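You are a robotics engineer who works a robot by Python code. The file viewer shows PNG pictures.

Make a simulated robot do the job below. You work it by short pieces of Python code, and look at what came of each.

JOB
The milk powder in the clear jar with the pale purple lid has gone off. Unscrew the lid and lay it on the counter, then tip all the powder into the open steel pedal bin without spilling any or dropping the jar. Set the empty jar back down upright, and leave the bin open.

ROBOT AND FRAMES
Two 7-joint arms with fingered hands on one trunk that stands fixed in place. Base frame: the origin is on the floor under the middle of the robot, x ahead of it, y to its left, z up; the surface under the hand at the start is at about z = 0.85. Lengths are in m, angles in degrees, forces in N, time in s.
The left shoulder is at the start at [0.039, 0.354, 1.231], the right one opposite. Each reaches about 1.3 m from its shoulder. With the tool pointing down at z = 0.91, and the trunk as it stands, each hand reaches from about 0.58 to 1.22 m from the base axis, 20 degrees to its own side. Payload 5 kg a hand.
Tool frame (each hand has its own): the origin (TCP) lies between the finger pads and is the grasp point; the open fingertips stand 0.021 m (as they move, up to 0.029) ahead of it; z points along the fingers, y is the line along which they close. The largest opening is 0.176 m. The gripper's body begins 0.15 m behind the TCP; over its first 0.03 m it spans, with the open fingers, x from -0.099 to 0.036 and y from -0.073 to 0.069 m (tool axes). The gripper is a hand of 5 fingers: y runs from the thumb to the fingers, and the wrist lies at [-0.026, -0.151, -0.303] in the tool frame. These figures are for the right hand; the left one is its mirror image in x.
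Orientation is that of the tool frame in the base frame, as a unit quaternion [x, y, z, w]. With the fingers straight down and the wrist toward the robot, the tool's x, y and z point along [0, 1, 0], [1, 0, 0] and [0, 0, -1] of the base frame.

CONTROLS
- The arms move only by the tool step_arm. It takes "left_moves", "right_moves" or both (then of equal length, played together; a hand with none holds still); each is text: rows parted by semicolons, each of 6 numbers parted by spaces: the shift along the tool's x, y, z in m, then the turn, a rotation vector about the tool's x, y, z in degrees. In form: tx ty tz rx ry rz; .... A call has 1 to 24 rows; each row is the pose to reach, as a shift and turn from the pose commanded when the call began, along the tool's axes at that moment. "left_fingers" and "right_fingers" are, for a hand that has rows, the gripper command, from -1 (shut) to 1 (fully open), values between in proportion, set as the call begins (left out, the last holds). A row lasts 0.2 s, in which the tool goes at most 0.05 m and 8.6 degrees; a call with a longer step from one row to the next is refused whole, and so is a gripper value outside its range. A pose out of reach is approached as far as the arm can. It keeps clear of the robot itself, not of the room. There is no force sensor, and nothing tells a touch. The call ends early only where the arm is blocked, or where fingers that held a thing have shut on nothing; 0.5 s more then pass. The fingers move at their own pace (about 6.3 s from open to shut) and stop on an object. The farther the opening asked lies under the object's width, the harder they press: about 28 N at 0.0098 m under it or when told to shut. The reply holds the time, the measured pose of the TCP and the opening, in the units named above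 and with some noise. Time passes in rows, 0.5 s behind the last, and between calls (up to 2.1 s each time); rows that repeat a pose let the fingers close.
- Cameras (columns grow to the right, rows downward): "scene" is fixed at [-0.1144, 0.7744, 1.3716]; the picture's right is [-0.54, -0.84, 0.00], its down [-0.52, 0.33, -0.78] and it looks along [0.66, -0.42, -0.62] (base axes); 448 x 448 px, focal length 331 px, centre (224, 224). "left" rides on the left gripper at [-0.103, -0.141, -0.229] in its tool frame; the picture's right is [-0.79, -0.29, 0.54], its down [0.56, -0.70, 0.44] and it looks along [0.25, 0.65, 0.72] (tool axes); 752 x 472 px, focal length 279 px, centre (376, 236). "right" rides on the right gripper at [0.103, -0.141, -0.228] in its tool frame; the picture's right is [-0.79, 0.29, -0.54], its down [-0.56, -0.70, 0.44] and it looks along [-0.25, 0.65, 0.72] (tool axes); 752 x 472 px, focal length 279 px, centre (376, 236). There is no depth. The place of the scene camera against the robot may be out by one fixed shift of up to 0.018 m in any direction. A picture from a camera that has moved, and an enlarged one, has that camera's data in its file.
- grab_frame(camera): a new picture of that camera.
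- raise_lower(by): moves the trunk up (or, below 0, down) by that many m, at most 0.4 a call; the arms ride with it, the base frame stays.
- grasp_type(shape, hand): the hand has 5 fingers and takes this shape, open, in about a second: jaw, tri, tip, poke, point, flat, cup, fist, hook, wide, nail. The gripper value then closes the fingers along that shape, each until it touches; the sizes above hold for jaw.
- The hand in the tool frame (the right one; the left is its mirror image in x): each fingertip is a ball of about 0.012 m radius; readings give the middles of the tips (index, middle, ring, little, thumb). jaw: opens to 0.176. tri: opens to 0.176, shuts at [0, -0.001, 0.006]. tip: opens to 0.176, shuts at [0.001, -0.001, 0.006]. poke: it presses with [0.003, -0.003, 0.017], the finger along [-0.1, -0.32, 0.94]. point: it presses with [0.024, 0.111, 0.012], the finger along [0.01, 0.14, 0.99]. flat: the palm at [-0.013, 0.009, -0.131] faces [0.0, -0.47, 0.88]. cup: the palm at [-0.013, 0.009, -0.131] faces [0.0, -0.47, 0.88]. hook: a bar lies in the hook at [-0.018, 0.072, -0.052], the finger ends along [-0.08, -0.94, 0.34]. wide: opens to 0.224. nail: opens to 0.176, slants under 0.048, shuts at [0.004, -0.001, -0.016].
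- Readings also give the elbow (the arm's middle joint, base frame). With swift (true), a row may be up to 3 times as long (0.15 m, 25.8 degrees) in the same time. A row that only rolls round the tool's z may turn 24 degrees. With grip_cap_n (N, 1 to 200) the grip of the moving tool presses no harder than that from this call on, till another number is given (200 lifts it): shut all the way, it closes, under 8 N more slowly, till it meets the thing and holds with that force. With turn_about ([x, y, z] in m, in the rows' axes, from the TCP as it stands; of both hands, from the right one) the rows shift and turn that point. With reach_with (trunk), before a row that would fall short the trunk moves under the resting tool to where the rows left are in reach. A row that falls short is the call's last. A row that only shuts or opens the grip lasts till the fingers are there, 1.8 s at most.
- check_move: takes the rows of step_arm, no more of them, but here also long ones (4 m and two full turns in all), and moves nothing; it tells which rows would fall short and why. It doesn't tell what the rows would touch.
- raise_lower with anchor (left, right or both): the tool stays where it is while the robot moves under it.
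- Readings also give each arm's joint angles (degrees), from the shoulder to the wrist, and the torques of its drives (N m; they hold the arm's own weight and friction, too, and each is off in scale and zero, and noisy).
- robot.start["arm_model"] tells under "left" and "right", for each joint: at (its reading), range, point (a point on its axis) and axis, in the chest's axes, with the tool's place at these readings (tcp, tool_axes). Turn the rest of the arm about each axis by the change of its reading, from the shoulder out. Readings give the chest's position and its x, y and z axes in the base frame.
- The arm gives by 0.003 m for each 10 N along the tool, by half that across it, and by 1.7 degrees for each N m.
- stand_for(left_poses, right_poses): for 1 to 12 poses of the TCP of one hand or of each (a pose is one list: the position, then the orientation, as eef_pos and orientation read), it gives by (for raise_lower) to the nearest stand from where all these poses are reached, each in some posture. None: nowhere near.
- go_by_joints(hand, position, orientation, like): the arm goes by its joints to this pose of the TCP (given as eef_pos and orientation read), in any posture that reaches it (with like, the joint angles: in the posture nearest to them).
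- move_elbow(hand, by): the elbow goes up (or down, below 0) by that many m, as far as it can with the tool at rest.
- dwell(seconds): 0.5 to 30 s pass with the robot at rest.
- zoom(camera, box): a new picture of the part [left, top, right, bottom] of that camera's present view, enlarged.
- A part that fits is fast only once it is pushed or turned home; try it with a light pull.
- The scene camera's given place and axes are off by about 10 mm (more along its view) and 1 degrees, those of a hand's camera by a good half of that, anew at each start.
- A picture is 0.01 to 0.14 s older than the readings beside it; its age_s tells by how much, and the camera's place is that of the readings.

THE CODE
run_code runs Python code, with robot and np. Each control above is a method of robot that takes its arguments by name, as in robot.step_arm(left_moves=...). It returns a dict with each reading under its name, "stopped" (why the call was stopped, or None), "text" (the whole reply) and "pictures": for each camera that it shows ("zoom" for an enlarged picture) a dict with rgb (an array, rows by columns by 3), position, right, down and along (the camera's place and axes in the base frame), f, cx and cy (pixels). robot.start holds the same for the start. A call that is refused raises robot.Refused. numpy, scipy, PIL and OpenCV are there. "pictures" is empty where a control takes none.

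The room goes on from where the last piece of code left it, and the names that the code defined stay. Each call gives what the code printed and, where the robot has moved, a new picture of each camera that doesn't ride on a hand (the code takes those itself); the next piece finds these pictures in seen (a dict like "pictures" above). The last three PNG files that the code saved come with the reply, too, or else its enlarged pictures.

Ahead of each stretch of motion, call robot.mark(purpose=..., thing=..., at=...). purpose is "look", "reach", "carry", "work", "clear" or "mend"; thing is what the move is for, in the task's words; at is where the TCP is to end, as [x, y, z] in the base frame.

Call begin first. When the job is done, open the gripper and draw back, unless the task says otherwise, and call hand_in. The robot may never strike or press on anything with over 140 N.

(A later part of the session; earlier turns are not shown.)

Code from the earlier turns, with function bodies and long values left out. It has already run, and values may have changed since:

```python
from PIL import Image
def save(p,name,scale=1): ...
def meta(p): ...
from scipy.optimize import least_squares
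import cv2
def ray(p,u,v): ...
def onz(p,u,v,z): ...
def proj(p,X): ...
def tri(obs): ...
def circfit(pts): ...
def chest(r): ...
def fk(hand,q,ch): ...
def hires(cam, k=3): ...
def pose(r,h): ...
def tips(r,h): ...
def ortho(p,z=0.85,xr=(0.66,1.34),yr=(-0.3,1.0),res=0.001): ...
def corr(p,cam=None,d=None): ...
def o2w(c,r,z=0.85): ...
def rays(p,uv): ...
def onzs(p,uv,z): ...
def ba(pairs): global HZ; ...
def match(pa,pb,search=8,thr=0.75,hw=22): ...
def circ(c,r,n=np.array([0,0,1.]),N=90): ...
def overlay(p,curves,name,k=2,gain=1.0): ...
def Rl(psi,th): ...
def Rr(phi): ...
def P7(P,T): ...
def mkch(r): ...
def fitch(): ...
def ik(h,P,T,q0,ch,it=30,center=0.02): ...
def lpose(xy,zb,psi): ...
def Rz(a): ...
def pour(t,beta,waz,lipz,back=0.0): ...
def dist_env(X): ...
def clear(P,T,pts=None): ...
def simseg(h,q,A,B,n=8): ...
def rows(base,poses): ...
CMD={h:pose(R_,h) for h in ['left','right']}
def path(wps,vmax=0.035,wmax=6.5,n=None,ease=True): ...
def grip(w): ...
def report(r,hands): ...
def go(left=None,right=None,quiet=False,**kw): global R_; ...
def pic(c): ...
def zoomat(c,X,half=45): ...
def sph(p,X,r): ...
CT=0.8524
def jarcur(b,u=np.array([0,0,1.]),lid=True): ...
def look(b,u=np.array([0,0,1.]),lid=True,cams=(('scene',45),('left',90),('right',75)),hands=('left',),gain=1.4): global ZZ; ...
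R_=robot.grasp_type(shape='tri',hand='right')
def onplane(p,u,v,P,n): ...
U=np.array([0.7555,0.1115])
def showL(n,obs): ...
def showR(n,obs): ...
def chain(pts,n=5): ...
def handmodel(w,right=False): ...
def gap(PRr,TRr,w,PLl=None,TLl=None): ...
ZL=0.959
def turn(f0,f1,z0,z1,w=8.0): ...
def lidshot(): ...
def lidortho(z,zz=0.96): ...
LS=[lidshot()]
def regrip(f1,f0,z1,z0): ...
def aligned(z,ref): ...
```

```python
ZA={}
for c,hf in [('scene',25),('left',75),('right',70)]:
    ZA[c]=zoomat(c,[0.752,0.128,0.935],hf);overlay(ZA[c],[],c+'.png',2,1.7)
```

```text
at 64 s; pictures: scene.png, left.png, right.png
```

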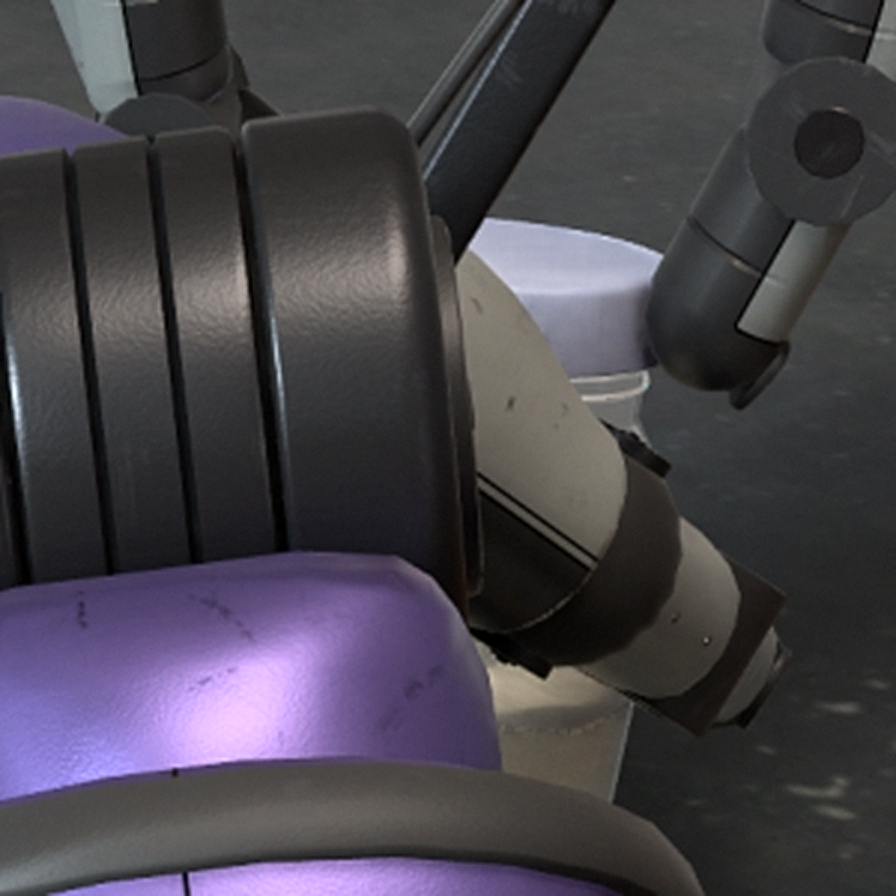

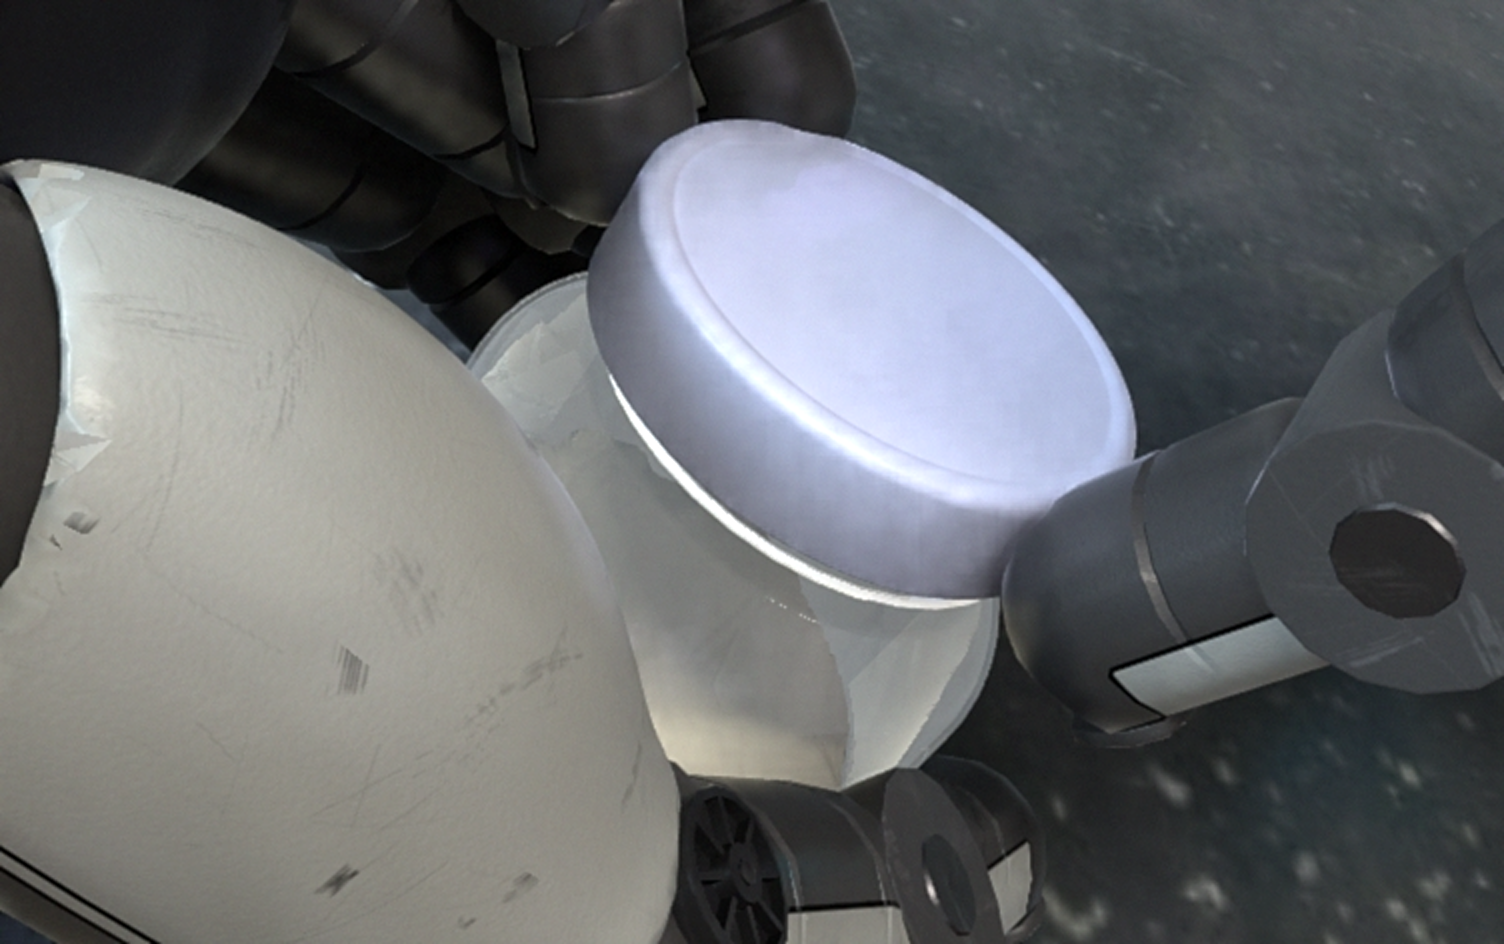

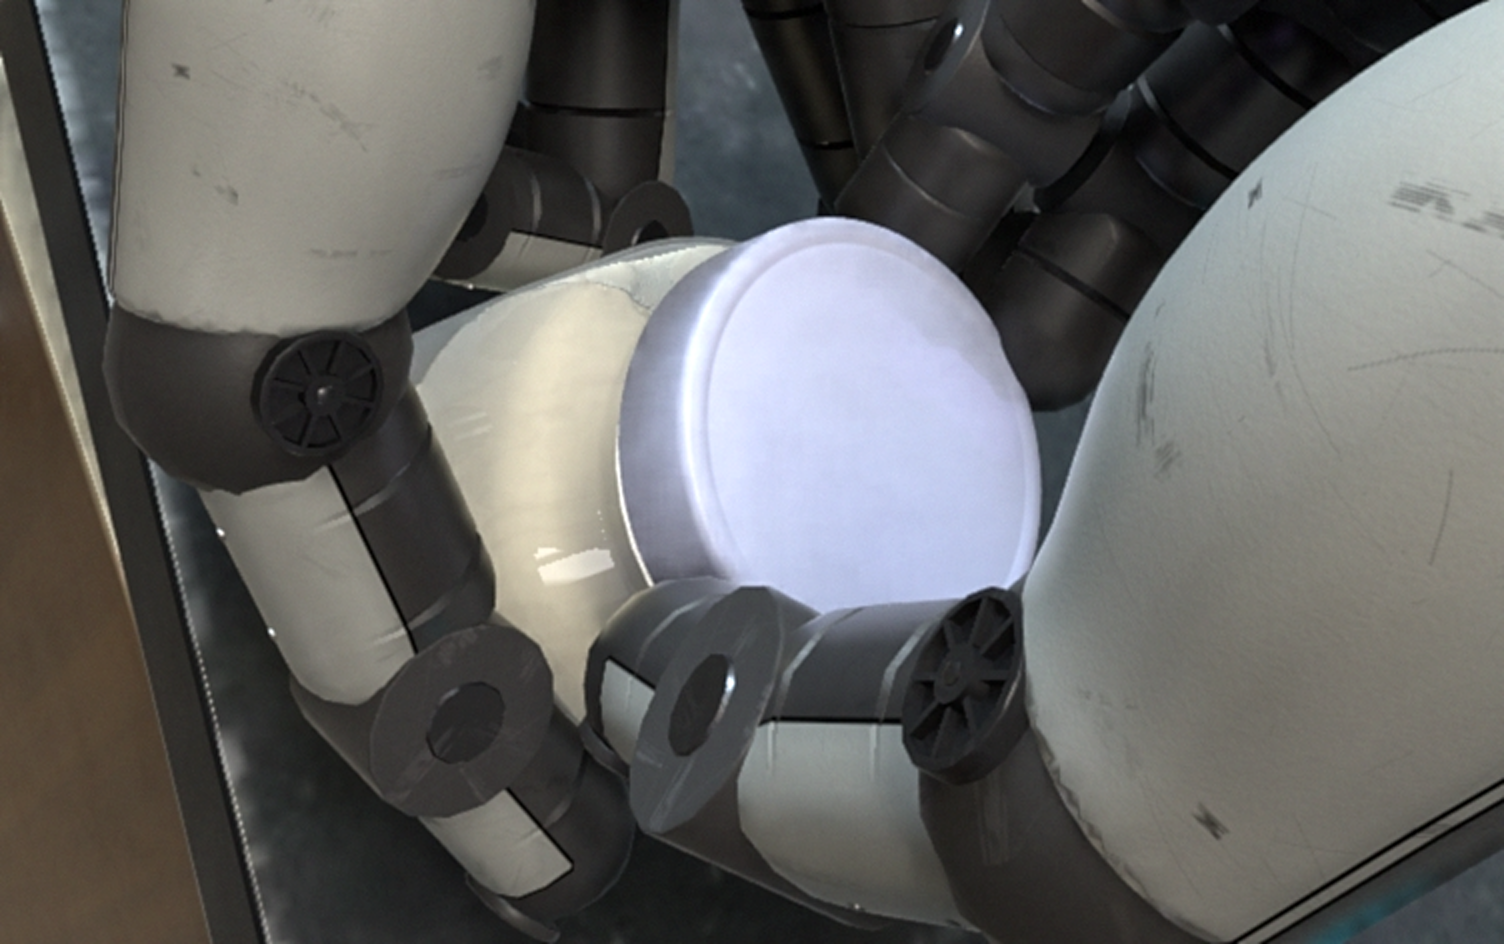

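```python
def unit(a,b): v=np.array([a,b,1.]);return v/np.linalg.norm(v)
def d2curve(uv,c):
    a=c[:-1];b=c[1:];ab=b-a
    t=np.clip(((uv[:,None]-a[None])*ab[None]).sum(2)/((ab**2).sum(1)+1e-12),0,1)
    return np.linalg.norm(uv[:,None]-(a[None]+t[...,None]*ab[None]),axis=2).min(1)
def sdist(uv,pts):
    hull=cv2.convexHull(pts.astype(np.float32));return np.array([cv2.pointPolygonTest(hull,(float(u),float(v)),True) for u,v in uv])
LIDP=[(0,0.0335),(-0.0012,0.035),(-0.003,0.0355),(-0.0168,0.0355)]
JARP=[(0,0.037),(0.004,0.0403),(0.076,0.0403),(0.081,0.039),(0.088,0.034)]
def solid(c,u,prof): return np.vstack([circ(c+u*h,r,u,120) for h,r in prof])
obsL={'left':[(735,120),(670,137),(612,220),(587,285),(610,370),(700,480),(800,555),(900,593),(975,598),(1136,430),(1110,350),(1020,247),(900,166)],
 'right':[(830,216),(760,234),(670,290),(630,360),(619,440),(640,550),(1040,490),(1028,410),(900,236)],'scene':[(500,219),(590,230),(650,250),(580,375),(640,369)]}
obsJ={'left':[(470,357),(510,310),(570,275),(997,640),(975,705),(930,755)],'right':[(415,331),(520,289),(620,252),(690,238)],'scene':[(632,705),(616,800)]}
def fitsolid(obs,pics,prof,x0,k=2,fixu=None):
    def res(x):
        u=unit(*x[3:5]);Sd=solid(x[:3],u,prof)
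        r=[sdist(np.array(o)/k,proj(corr(pics[c]),Sd)) for c,o in obs.items()]
        if fixu is not None: r.append((u-fixu)*30)
        return np.concatenate(r)
    r=least_squares(res,x0,diff_step=None,jac=lambda x:np.stack([(res(x+e)-res(x-e))/(2*np.abs(e).sum()) for e in np.diag([2e-4]*3+[3e-3]*2)],1))
    u=unit(*r.x[3:5]);print(r.x[:3].round(4),u.round(3),'tilt',np.degrees(np.arccos(u[2])).round(1),'res',np.abs(r.fun).max().round(1));return r.x[:3],u
lc,lu=fitsolid(obsL,ZA,LIDP,[0.755,0.12,0.97,0.1,-0.1])
jb,ju=fitsolid(obsJ,ZA,JARP,[*(lc-lu*0.115),lu[0],lu[1]],fixu=lu)
print('lid top over jar base',(lc-jb)@ju,'lowest',solid(jb,ju,JARP)[:,2].min())
PLm,TLm=pose(R_,'left');print('jar base in tool',TLm.T@(jb-PLm),TLm.T@ju)
for t in tips(R_,'left')[[0,1,4]]:
    d=t-jb;print('tip h',d@ju,'r',np.linalg.norm(np.cross(d,ju)))
for t in tips(R_,'right')[[0,1,4]]:
    d=t-lc;print('R tip h',d@lu,'r',np.linalg.norm(np.cross(d,lu)))
for c in ['left','right']: overlay(ZA[c],[solid(lc,lu,LIDP[1::2]),solid(jb,ju,JARP[1:3])],c+'.png',1.5,1.5)
```

```text
[0.7501 0.1215 0.975 ] [ 0.138 -0.175  0.975] tilt 12.9 res 5.9
[0.7421 0.146  0.8616] [ 0.076 -0.215  0.974] tilt 13.2 res 3.7
lid top over jar base 0.11623738947942995 lowest 0.853216995148467
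jar base in tool [ 0.0533081  -0.00487488 -0.01771047] [-0.92587201  0.02967533 -0.37667015]
tip h 0.05444711311986034 r 0.05608729536631829
tip h 0.026787570256333555 r 0.05289634782484388
tip h 0.04612914755147598 r 0.05627223671225368
R tip h -0.011121902676926252 r 0.045561418407468794
R tip h -0.004732162586089411 r 0.04961111844933414
R tip h -0.008214846886662481 r 0.042808183362728805
at 64 s; pictures: left.png, right.png
```

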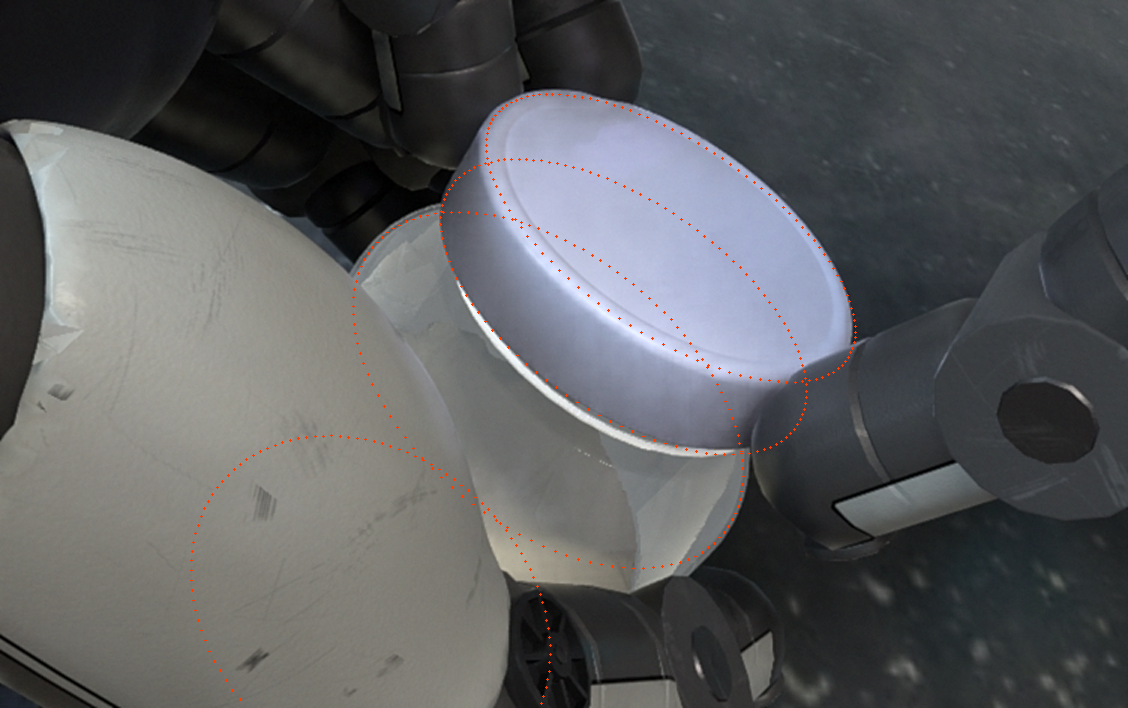

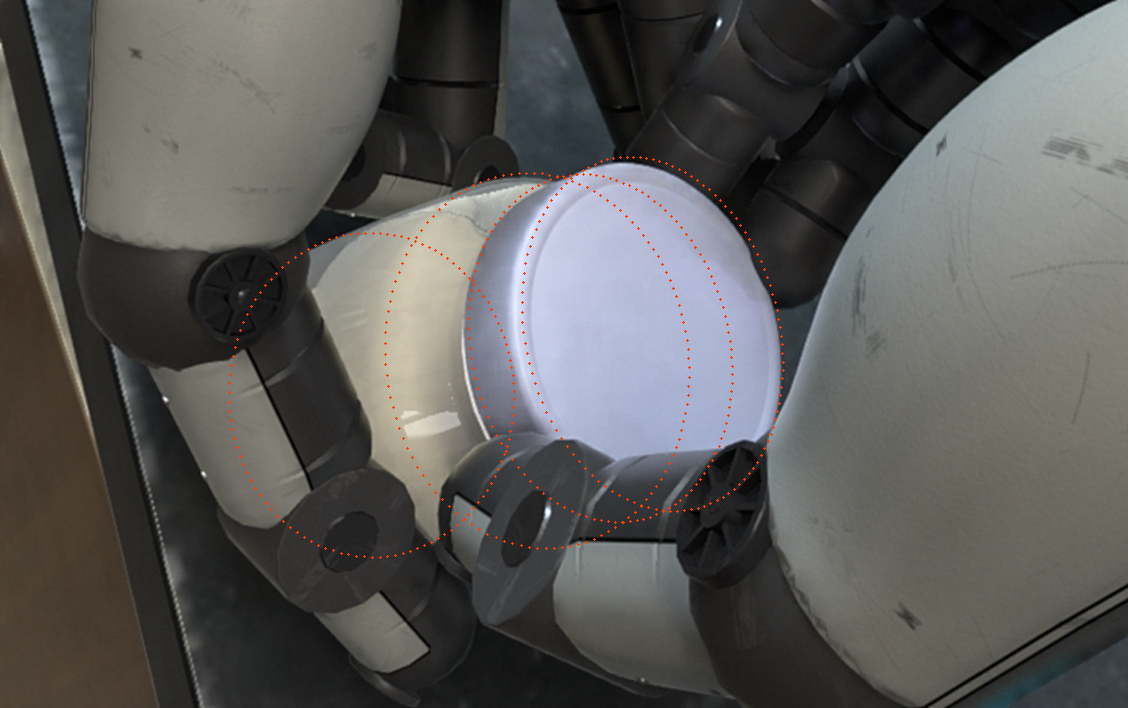

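```python
tgt=np.array([0.752,0.1245,0.980])
print(gap(tgt,Rr(48),0.062,PLm+np.array([0,0.004,0.002]),TLm),gap(*pose(R_,'right'),0.062,PLm,TLm))
robot.mark(purpose='mend',thing='the pale purple lid',at=tgt.tolist())
go(right=path([CMD['right'],(tgt,Rr(47))],n=5,ease=False),left=[CMD['left']])
ZB={}
for c,hf in [('scene',25),('left',75),('right',70)]:
    ZB[c]=zoomat(c,[0.752,0.13,0.94],hf);overlay(ZB[c],[],c+'.png',2,1.7)
```

```text
(10, [-0.01, 0.06, -0.11], [0.01, 0.05, -0.01]) (9, [-0.01, 0.07, -0.06], [-0.02, 0.04, 0.01])
t 65.4 stopped None chest [0.0365, -0.0006, 1.232]
left [0.7557 0.1086 0.899 ] err mm [0.7 1.2 1.5] deg [-0.7 -0.6  2.1] w 0.0474
  q [19.4, 15.3, -12.5, 122.4, 33.8, -68.1, 58.8] el [0.1997, 0.4775, 0.7717] tq [34.13, 0.44, 6.8, 27.95, -1.05, 4.93, -1.11]
  tips [[-0.0139, 0.0276, 0.0055], [0.0148, 0.0338, 0.0062], [0.0435, -0.0076, -0.1145], [0.0659, -0.01, -0.1227], [-0.0071, -0.038, 0.0057]]
right [0.7538 0.1214 0.978 ] err mm [ 1.8 -3.1 -2. ] deg [ 0.2 -0.8 -1.8] w 0.0618
  q [102.7, 15.4, -93.4, 95.4, 72.7, -58.2, 41.9] el [0.5255, -0.4519, 1.3001] tq [72.82, 2.3, 42.23, 0.59, -0.47, 5.44, -0.73]
  tips [[0.0131, 0.0462, 0.0074], [-0.0155, 0.0417, 0.0057], [-0.0434, -0.0086, -0.1146], [-0.0651, -0.0087, -0.1242], [0.0171, -0.0427, 0.0053]]
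["left joints allow a turn about the tool's z of: [220.0, -110.0]", "right joints allow a turn about the tool's z of: [130.0, -100.0]"]
at 66 s; pictures: scene, scene.png, left.png, right.png
```

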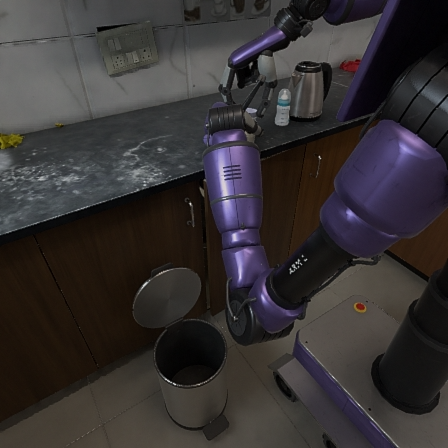

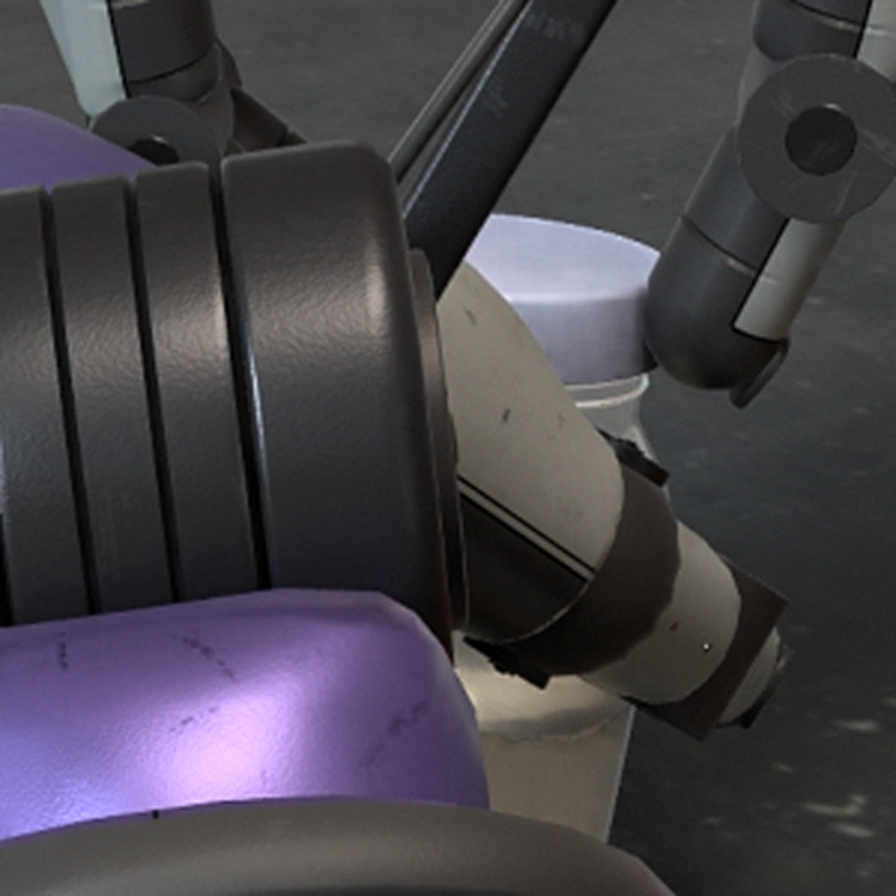

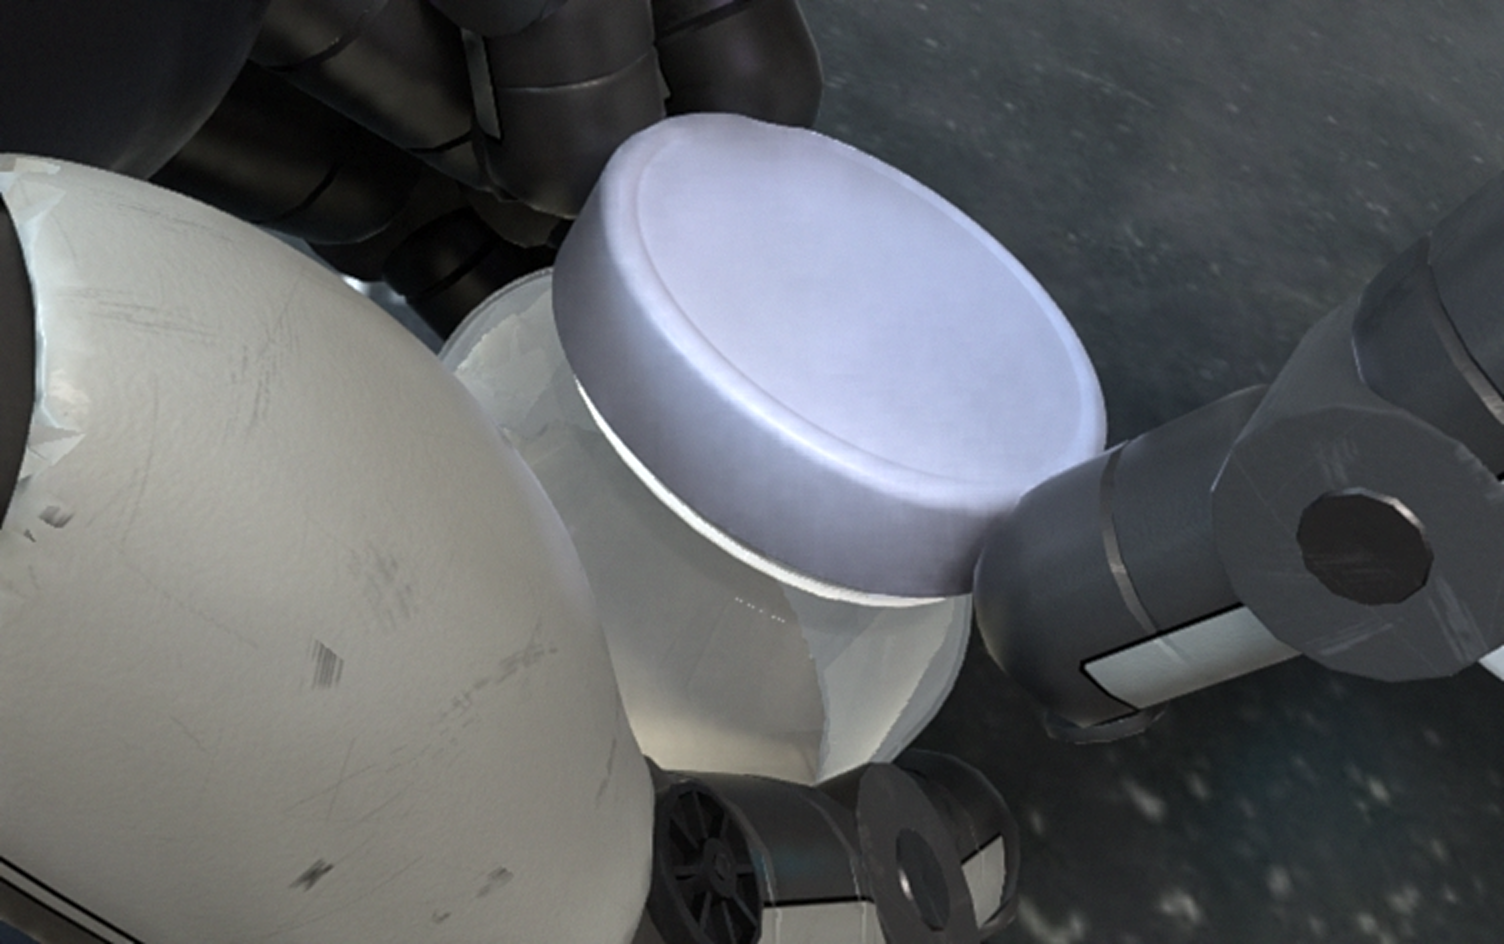

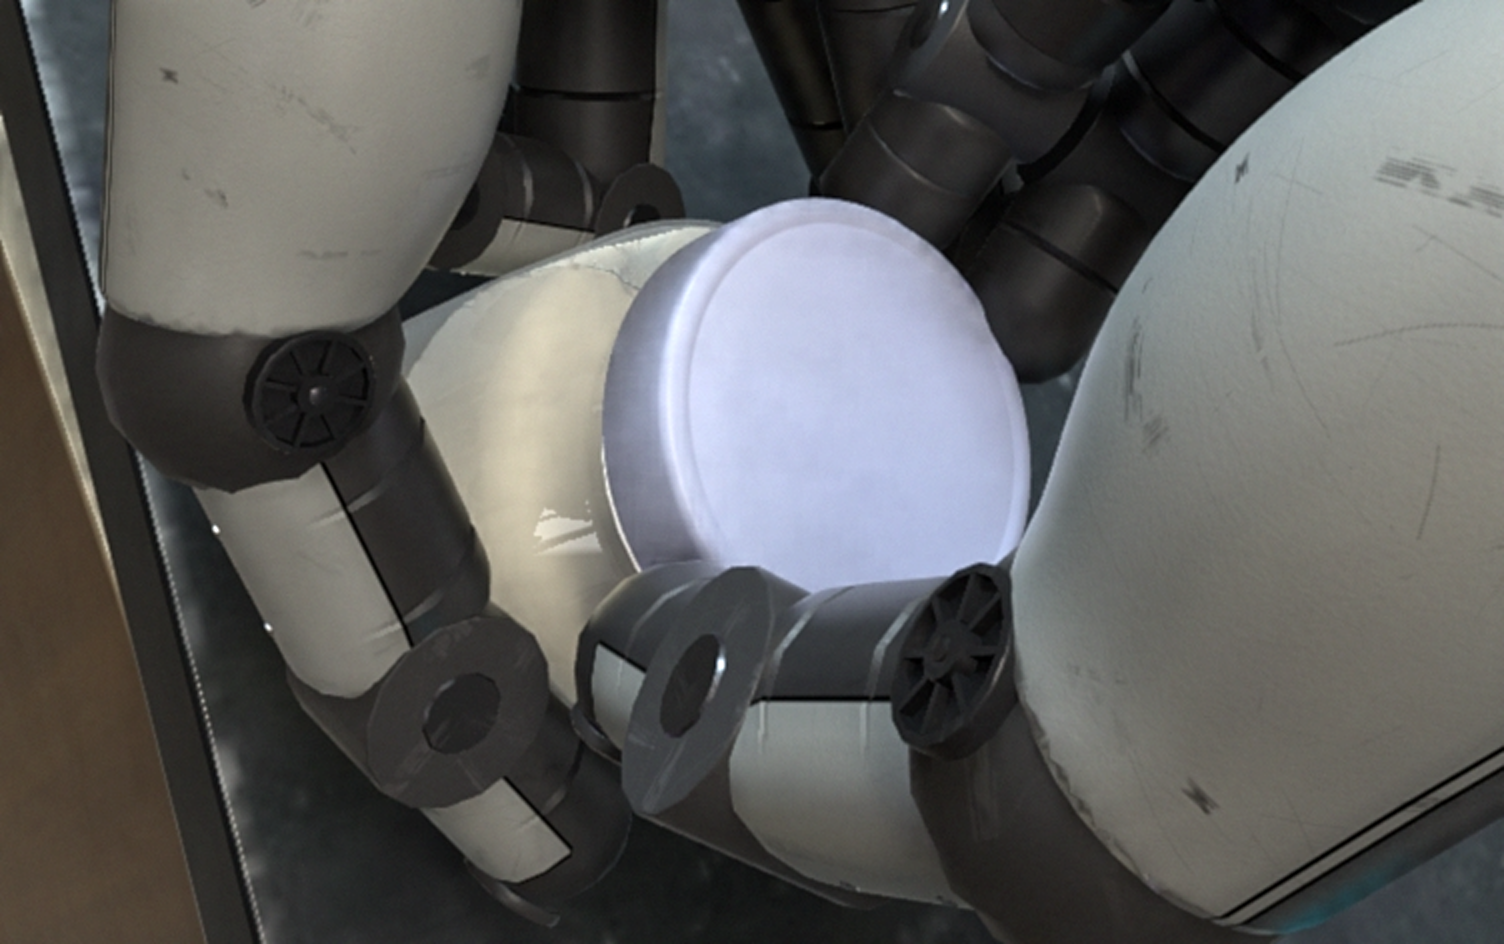

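```python
go(right=path([CMD['right'],(np.array([0.753,0.122,0.980]),Rr(39))],n=3,ease=False),left=[CMD['left']])
ZB={}
for c,hf in [('scene',25),('left',75),('right',70)]:
    ZB[c]=zoomat(c,[0.752,0.13,0.94],hf);overlay(ZB[c],[],c+'.png',2,1.7)
```

```text
t 66.7 stopped None chest [0.0367, -0.0007, 1.232]
left [0.7561 0.1061 0.899 ] err mm [ 1.1 -1.3  1.5] deg [-0.2 -0.4  0.4] w 0.0474
  q [20.3, 15.9, -12.7, 121.5, 35.9, -68.6, 57.7] el [0.2065, 0.4847, 0.7765] tq [32.04, 5.05, 8.2, 28.81, -1.32, 4.65, -0.82]
  tips [[-0.0144, 0.0269, 0.0053], [0.0148, 0.0338, 0.0062], [0.0435, -0.0068, -0.1142], [0.0659, -0.01, -0.1227], [-0.0062, -0.0376, 0.0052]]
right [0.7537 0.1215 0.9786] err mm [ 0.7 -0.5 -1.4] deg [ 0.4 -0.6 -0.2] w 0.0614
  q [103.1, 14.7, -93.8, 96.6, 69.3, -61.0, 50.7] el [0.5262, -0.4475, 1.3022] tq [76.52, 4.54, 42.6, -2.99, -2.26, 3.97, -0.2]
  tips [[0.014, 0.0452, 0.0071], [-0.0159, 0.0416, 0.0059], [-0.0434, -0.0086, -0.1146], [-0.0651, -0.0087, -0.1242], [0.0137, -0.0441, 0.0056]]
["left joints allow a turn about the tool's z of: [220.0, -110.0]", "right joints allow a turn about the tool's z of: [120.0, -110.0]"]
at 67 s; pictures: scene, scene.png, left.png, right.png
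```

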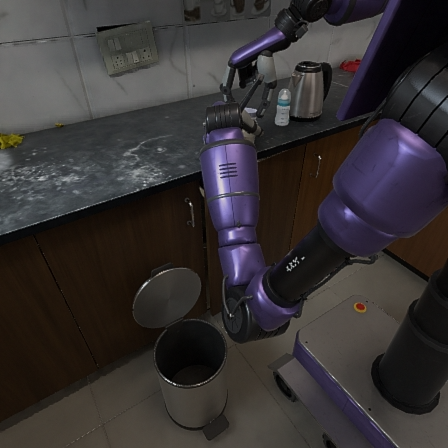

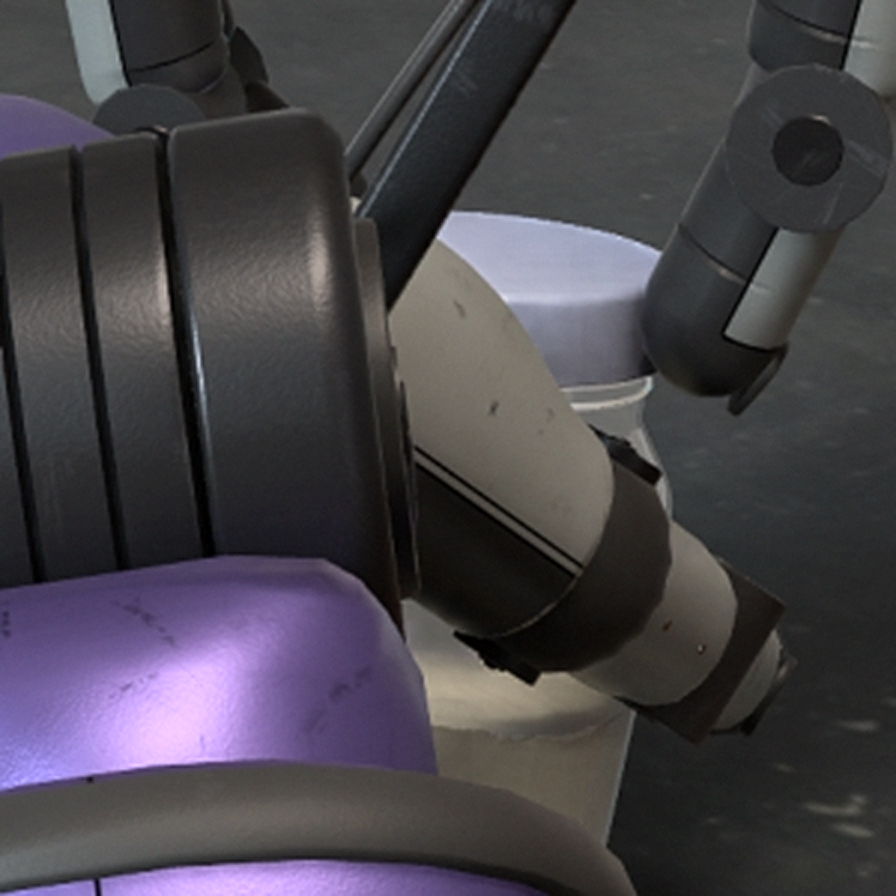

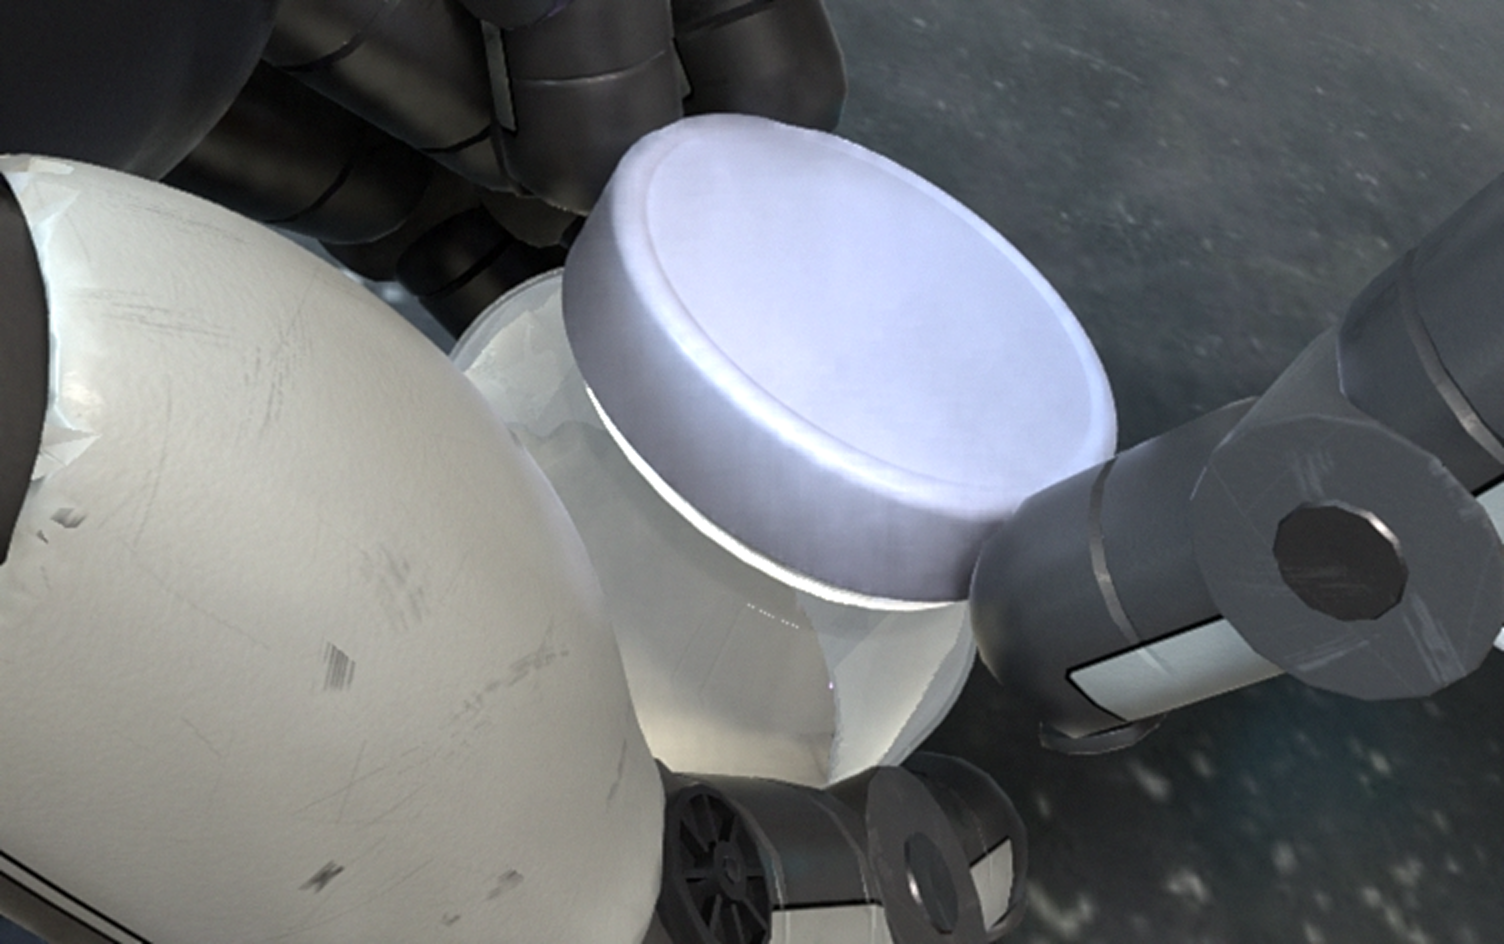

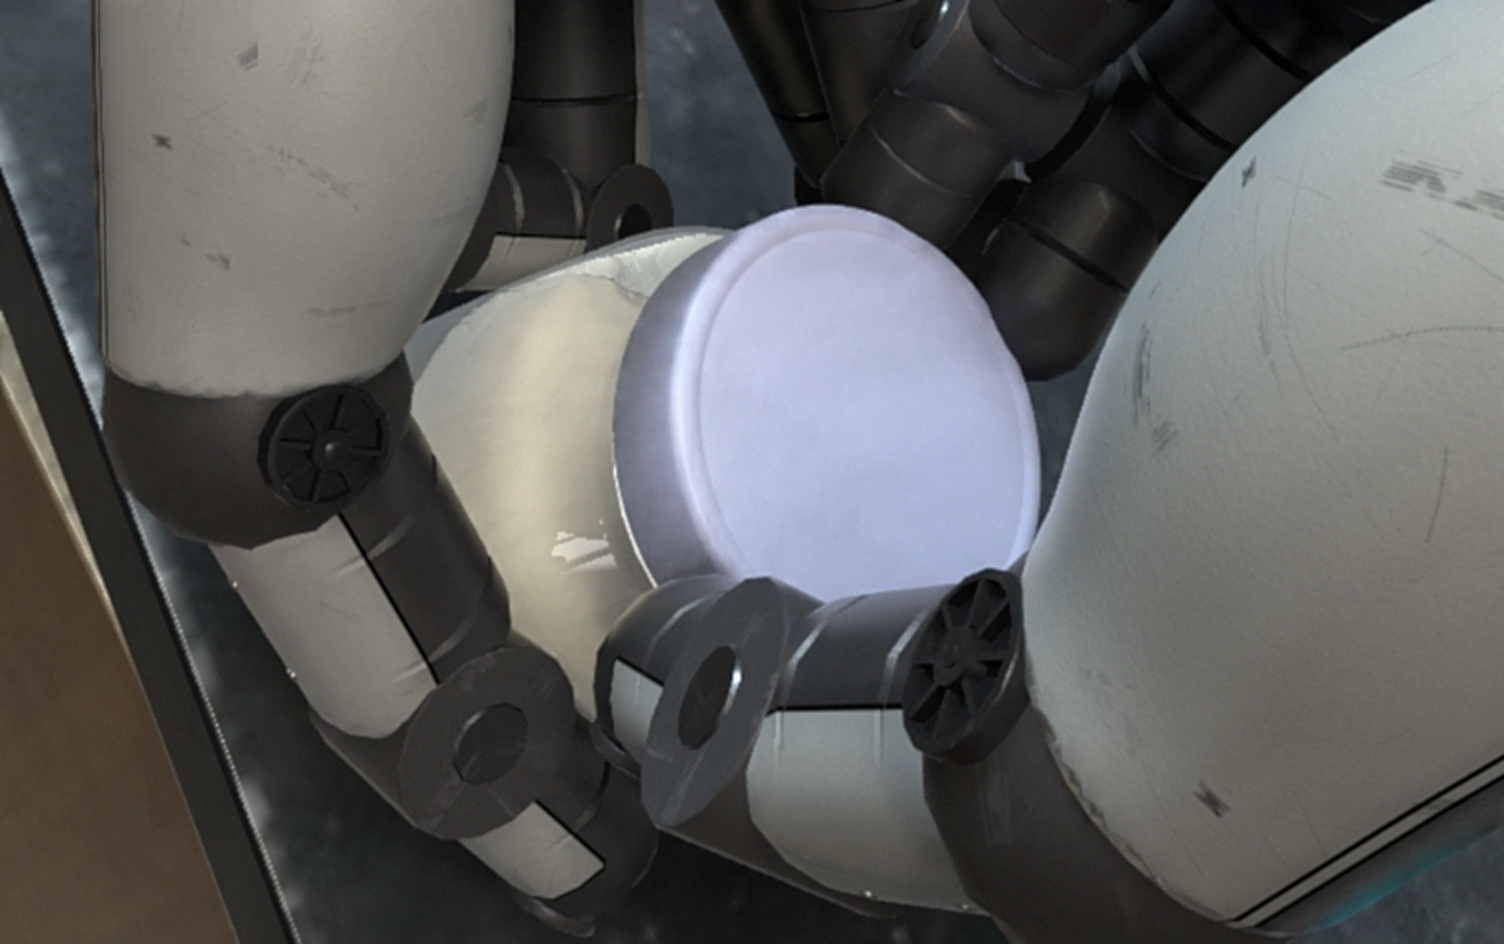

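```python
robot.mark(purpose='mend',thing='the pale purple lid',at=[0.753,0.122,0.976])
go(right=[(np.array([0.753,0.122,0.976]),Rr(39))]*4,left=[CMD['left']],right_fingers=grip(0.082))
ZB={}
for c,hf in [('scene',25),('left',75),('right',70)]:
    ZB[c]=zoomat(c,[0.752,0.13,0.94],hf);overlay(ZB[c],[],c+'.png',2,1.7)
```

```text
t 68.3 stopped None chest [0.0366, -0.0008, 1.232]
left [0.7572 0.1095 0.8977] err mm [2.2 2.1 0.2] deg [-0.7  0.5  0.1] w 0.048
  q [20.5, 16.1, -12.3, 120.9, 37.0, -68.7, 57.6] el [0.2088, 0.4847, 0.7793] tq [34.31, -2.31, 5.98, 35.97, 0.78, 5.3, -1.03]
  tips [[-0.014, 0.0275, 0.0051], [0.0148, 0.0338, 0.0062], [0.0439, -0.0058, -0.114], [0.0659, -0.01, -0.1227], [-0.0062, -0.0376, 0.0052]]
right [0.7502 0.1191 0.9764] err mm [-2.8 -2.9  0.4] deg [ 0.1 -0.  -0.2] w 0.0824
  q [103.0, 14.7, -93.8, 96.6, 69.6, -61.3, 50.4] el [0.5232, -0.4466, 1.3007] tq [73.51, 2.56, 41.59, -6.65, -4.37, 5.8, -0.23]
  tips [[0.0156, 0.0533, 0.0068], [-0.0157, 0.054, 0.0071], [-0.0429, -0.0109, -0.1011], [-0.0634, -0.0144, -0.1111], [0.0013, -0.0553, 0.0043]]
["left joints allow a turn about the tool's z of: [220.0, -110.0]", "right joints allow a turn about the tool's z of: [120.0, -110.0]"]
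at 69 s; pictures: scene, scene.png, left.png, right.png
```

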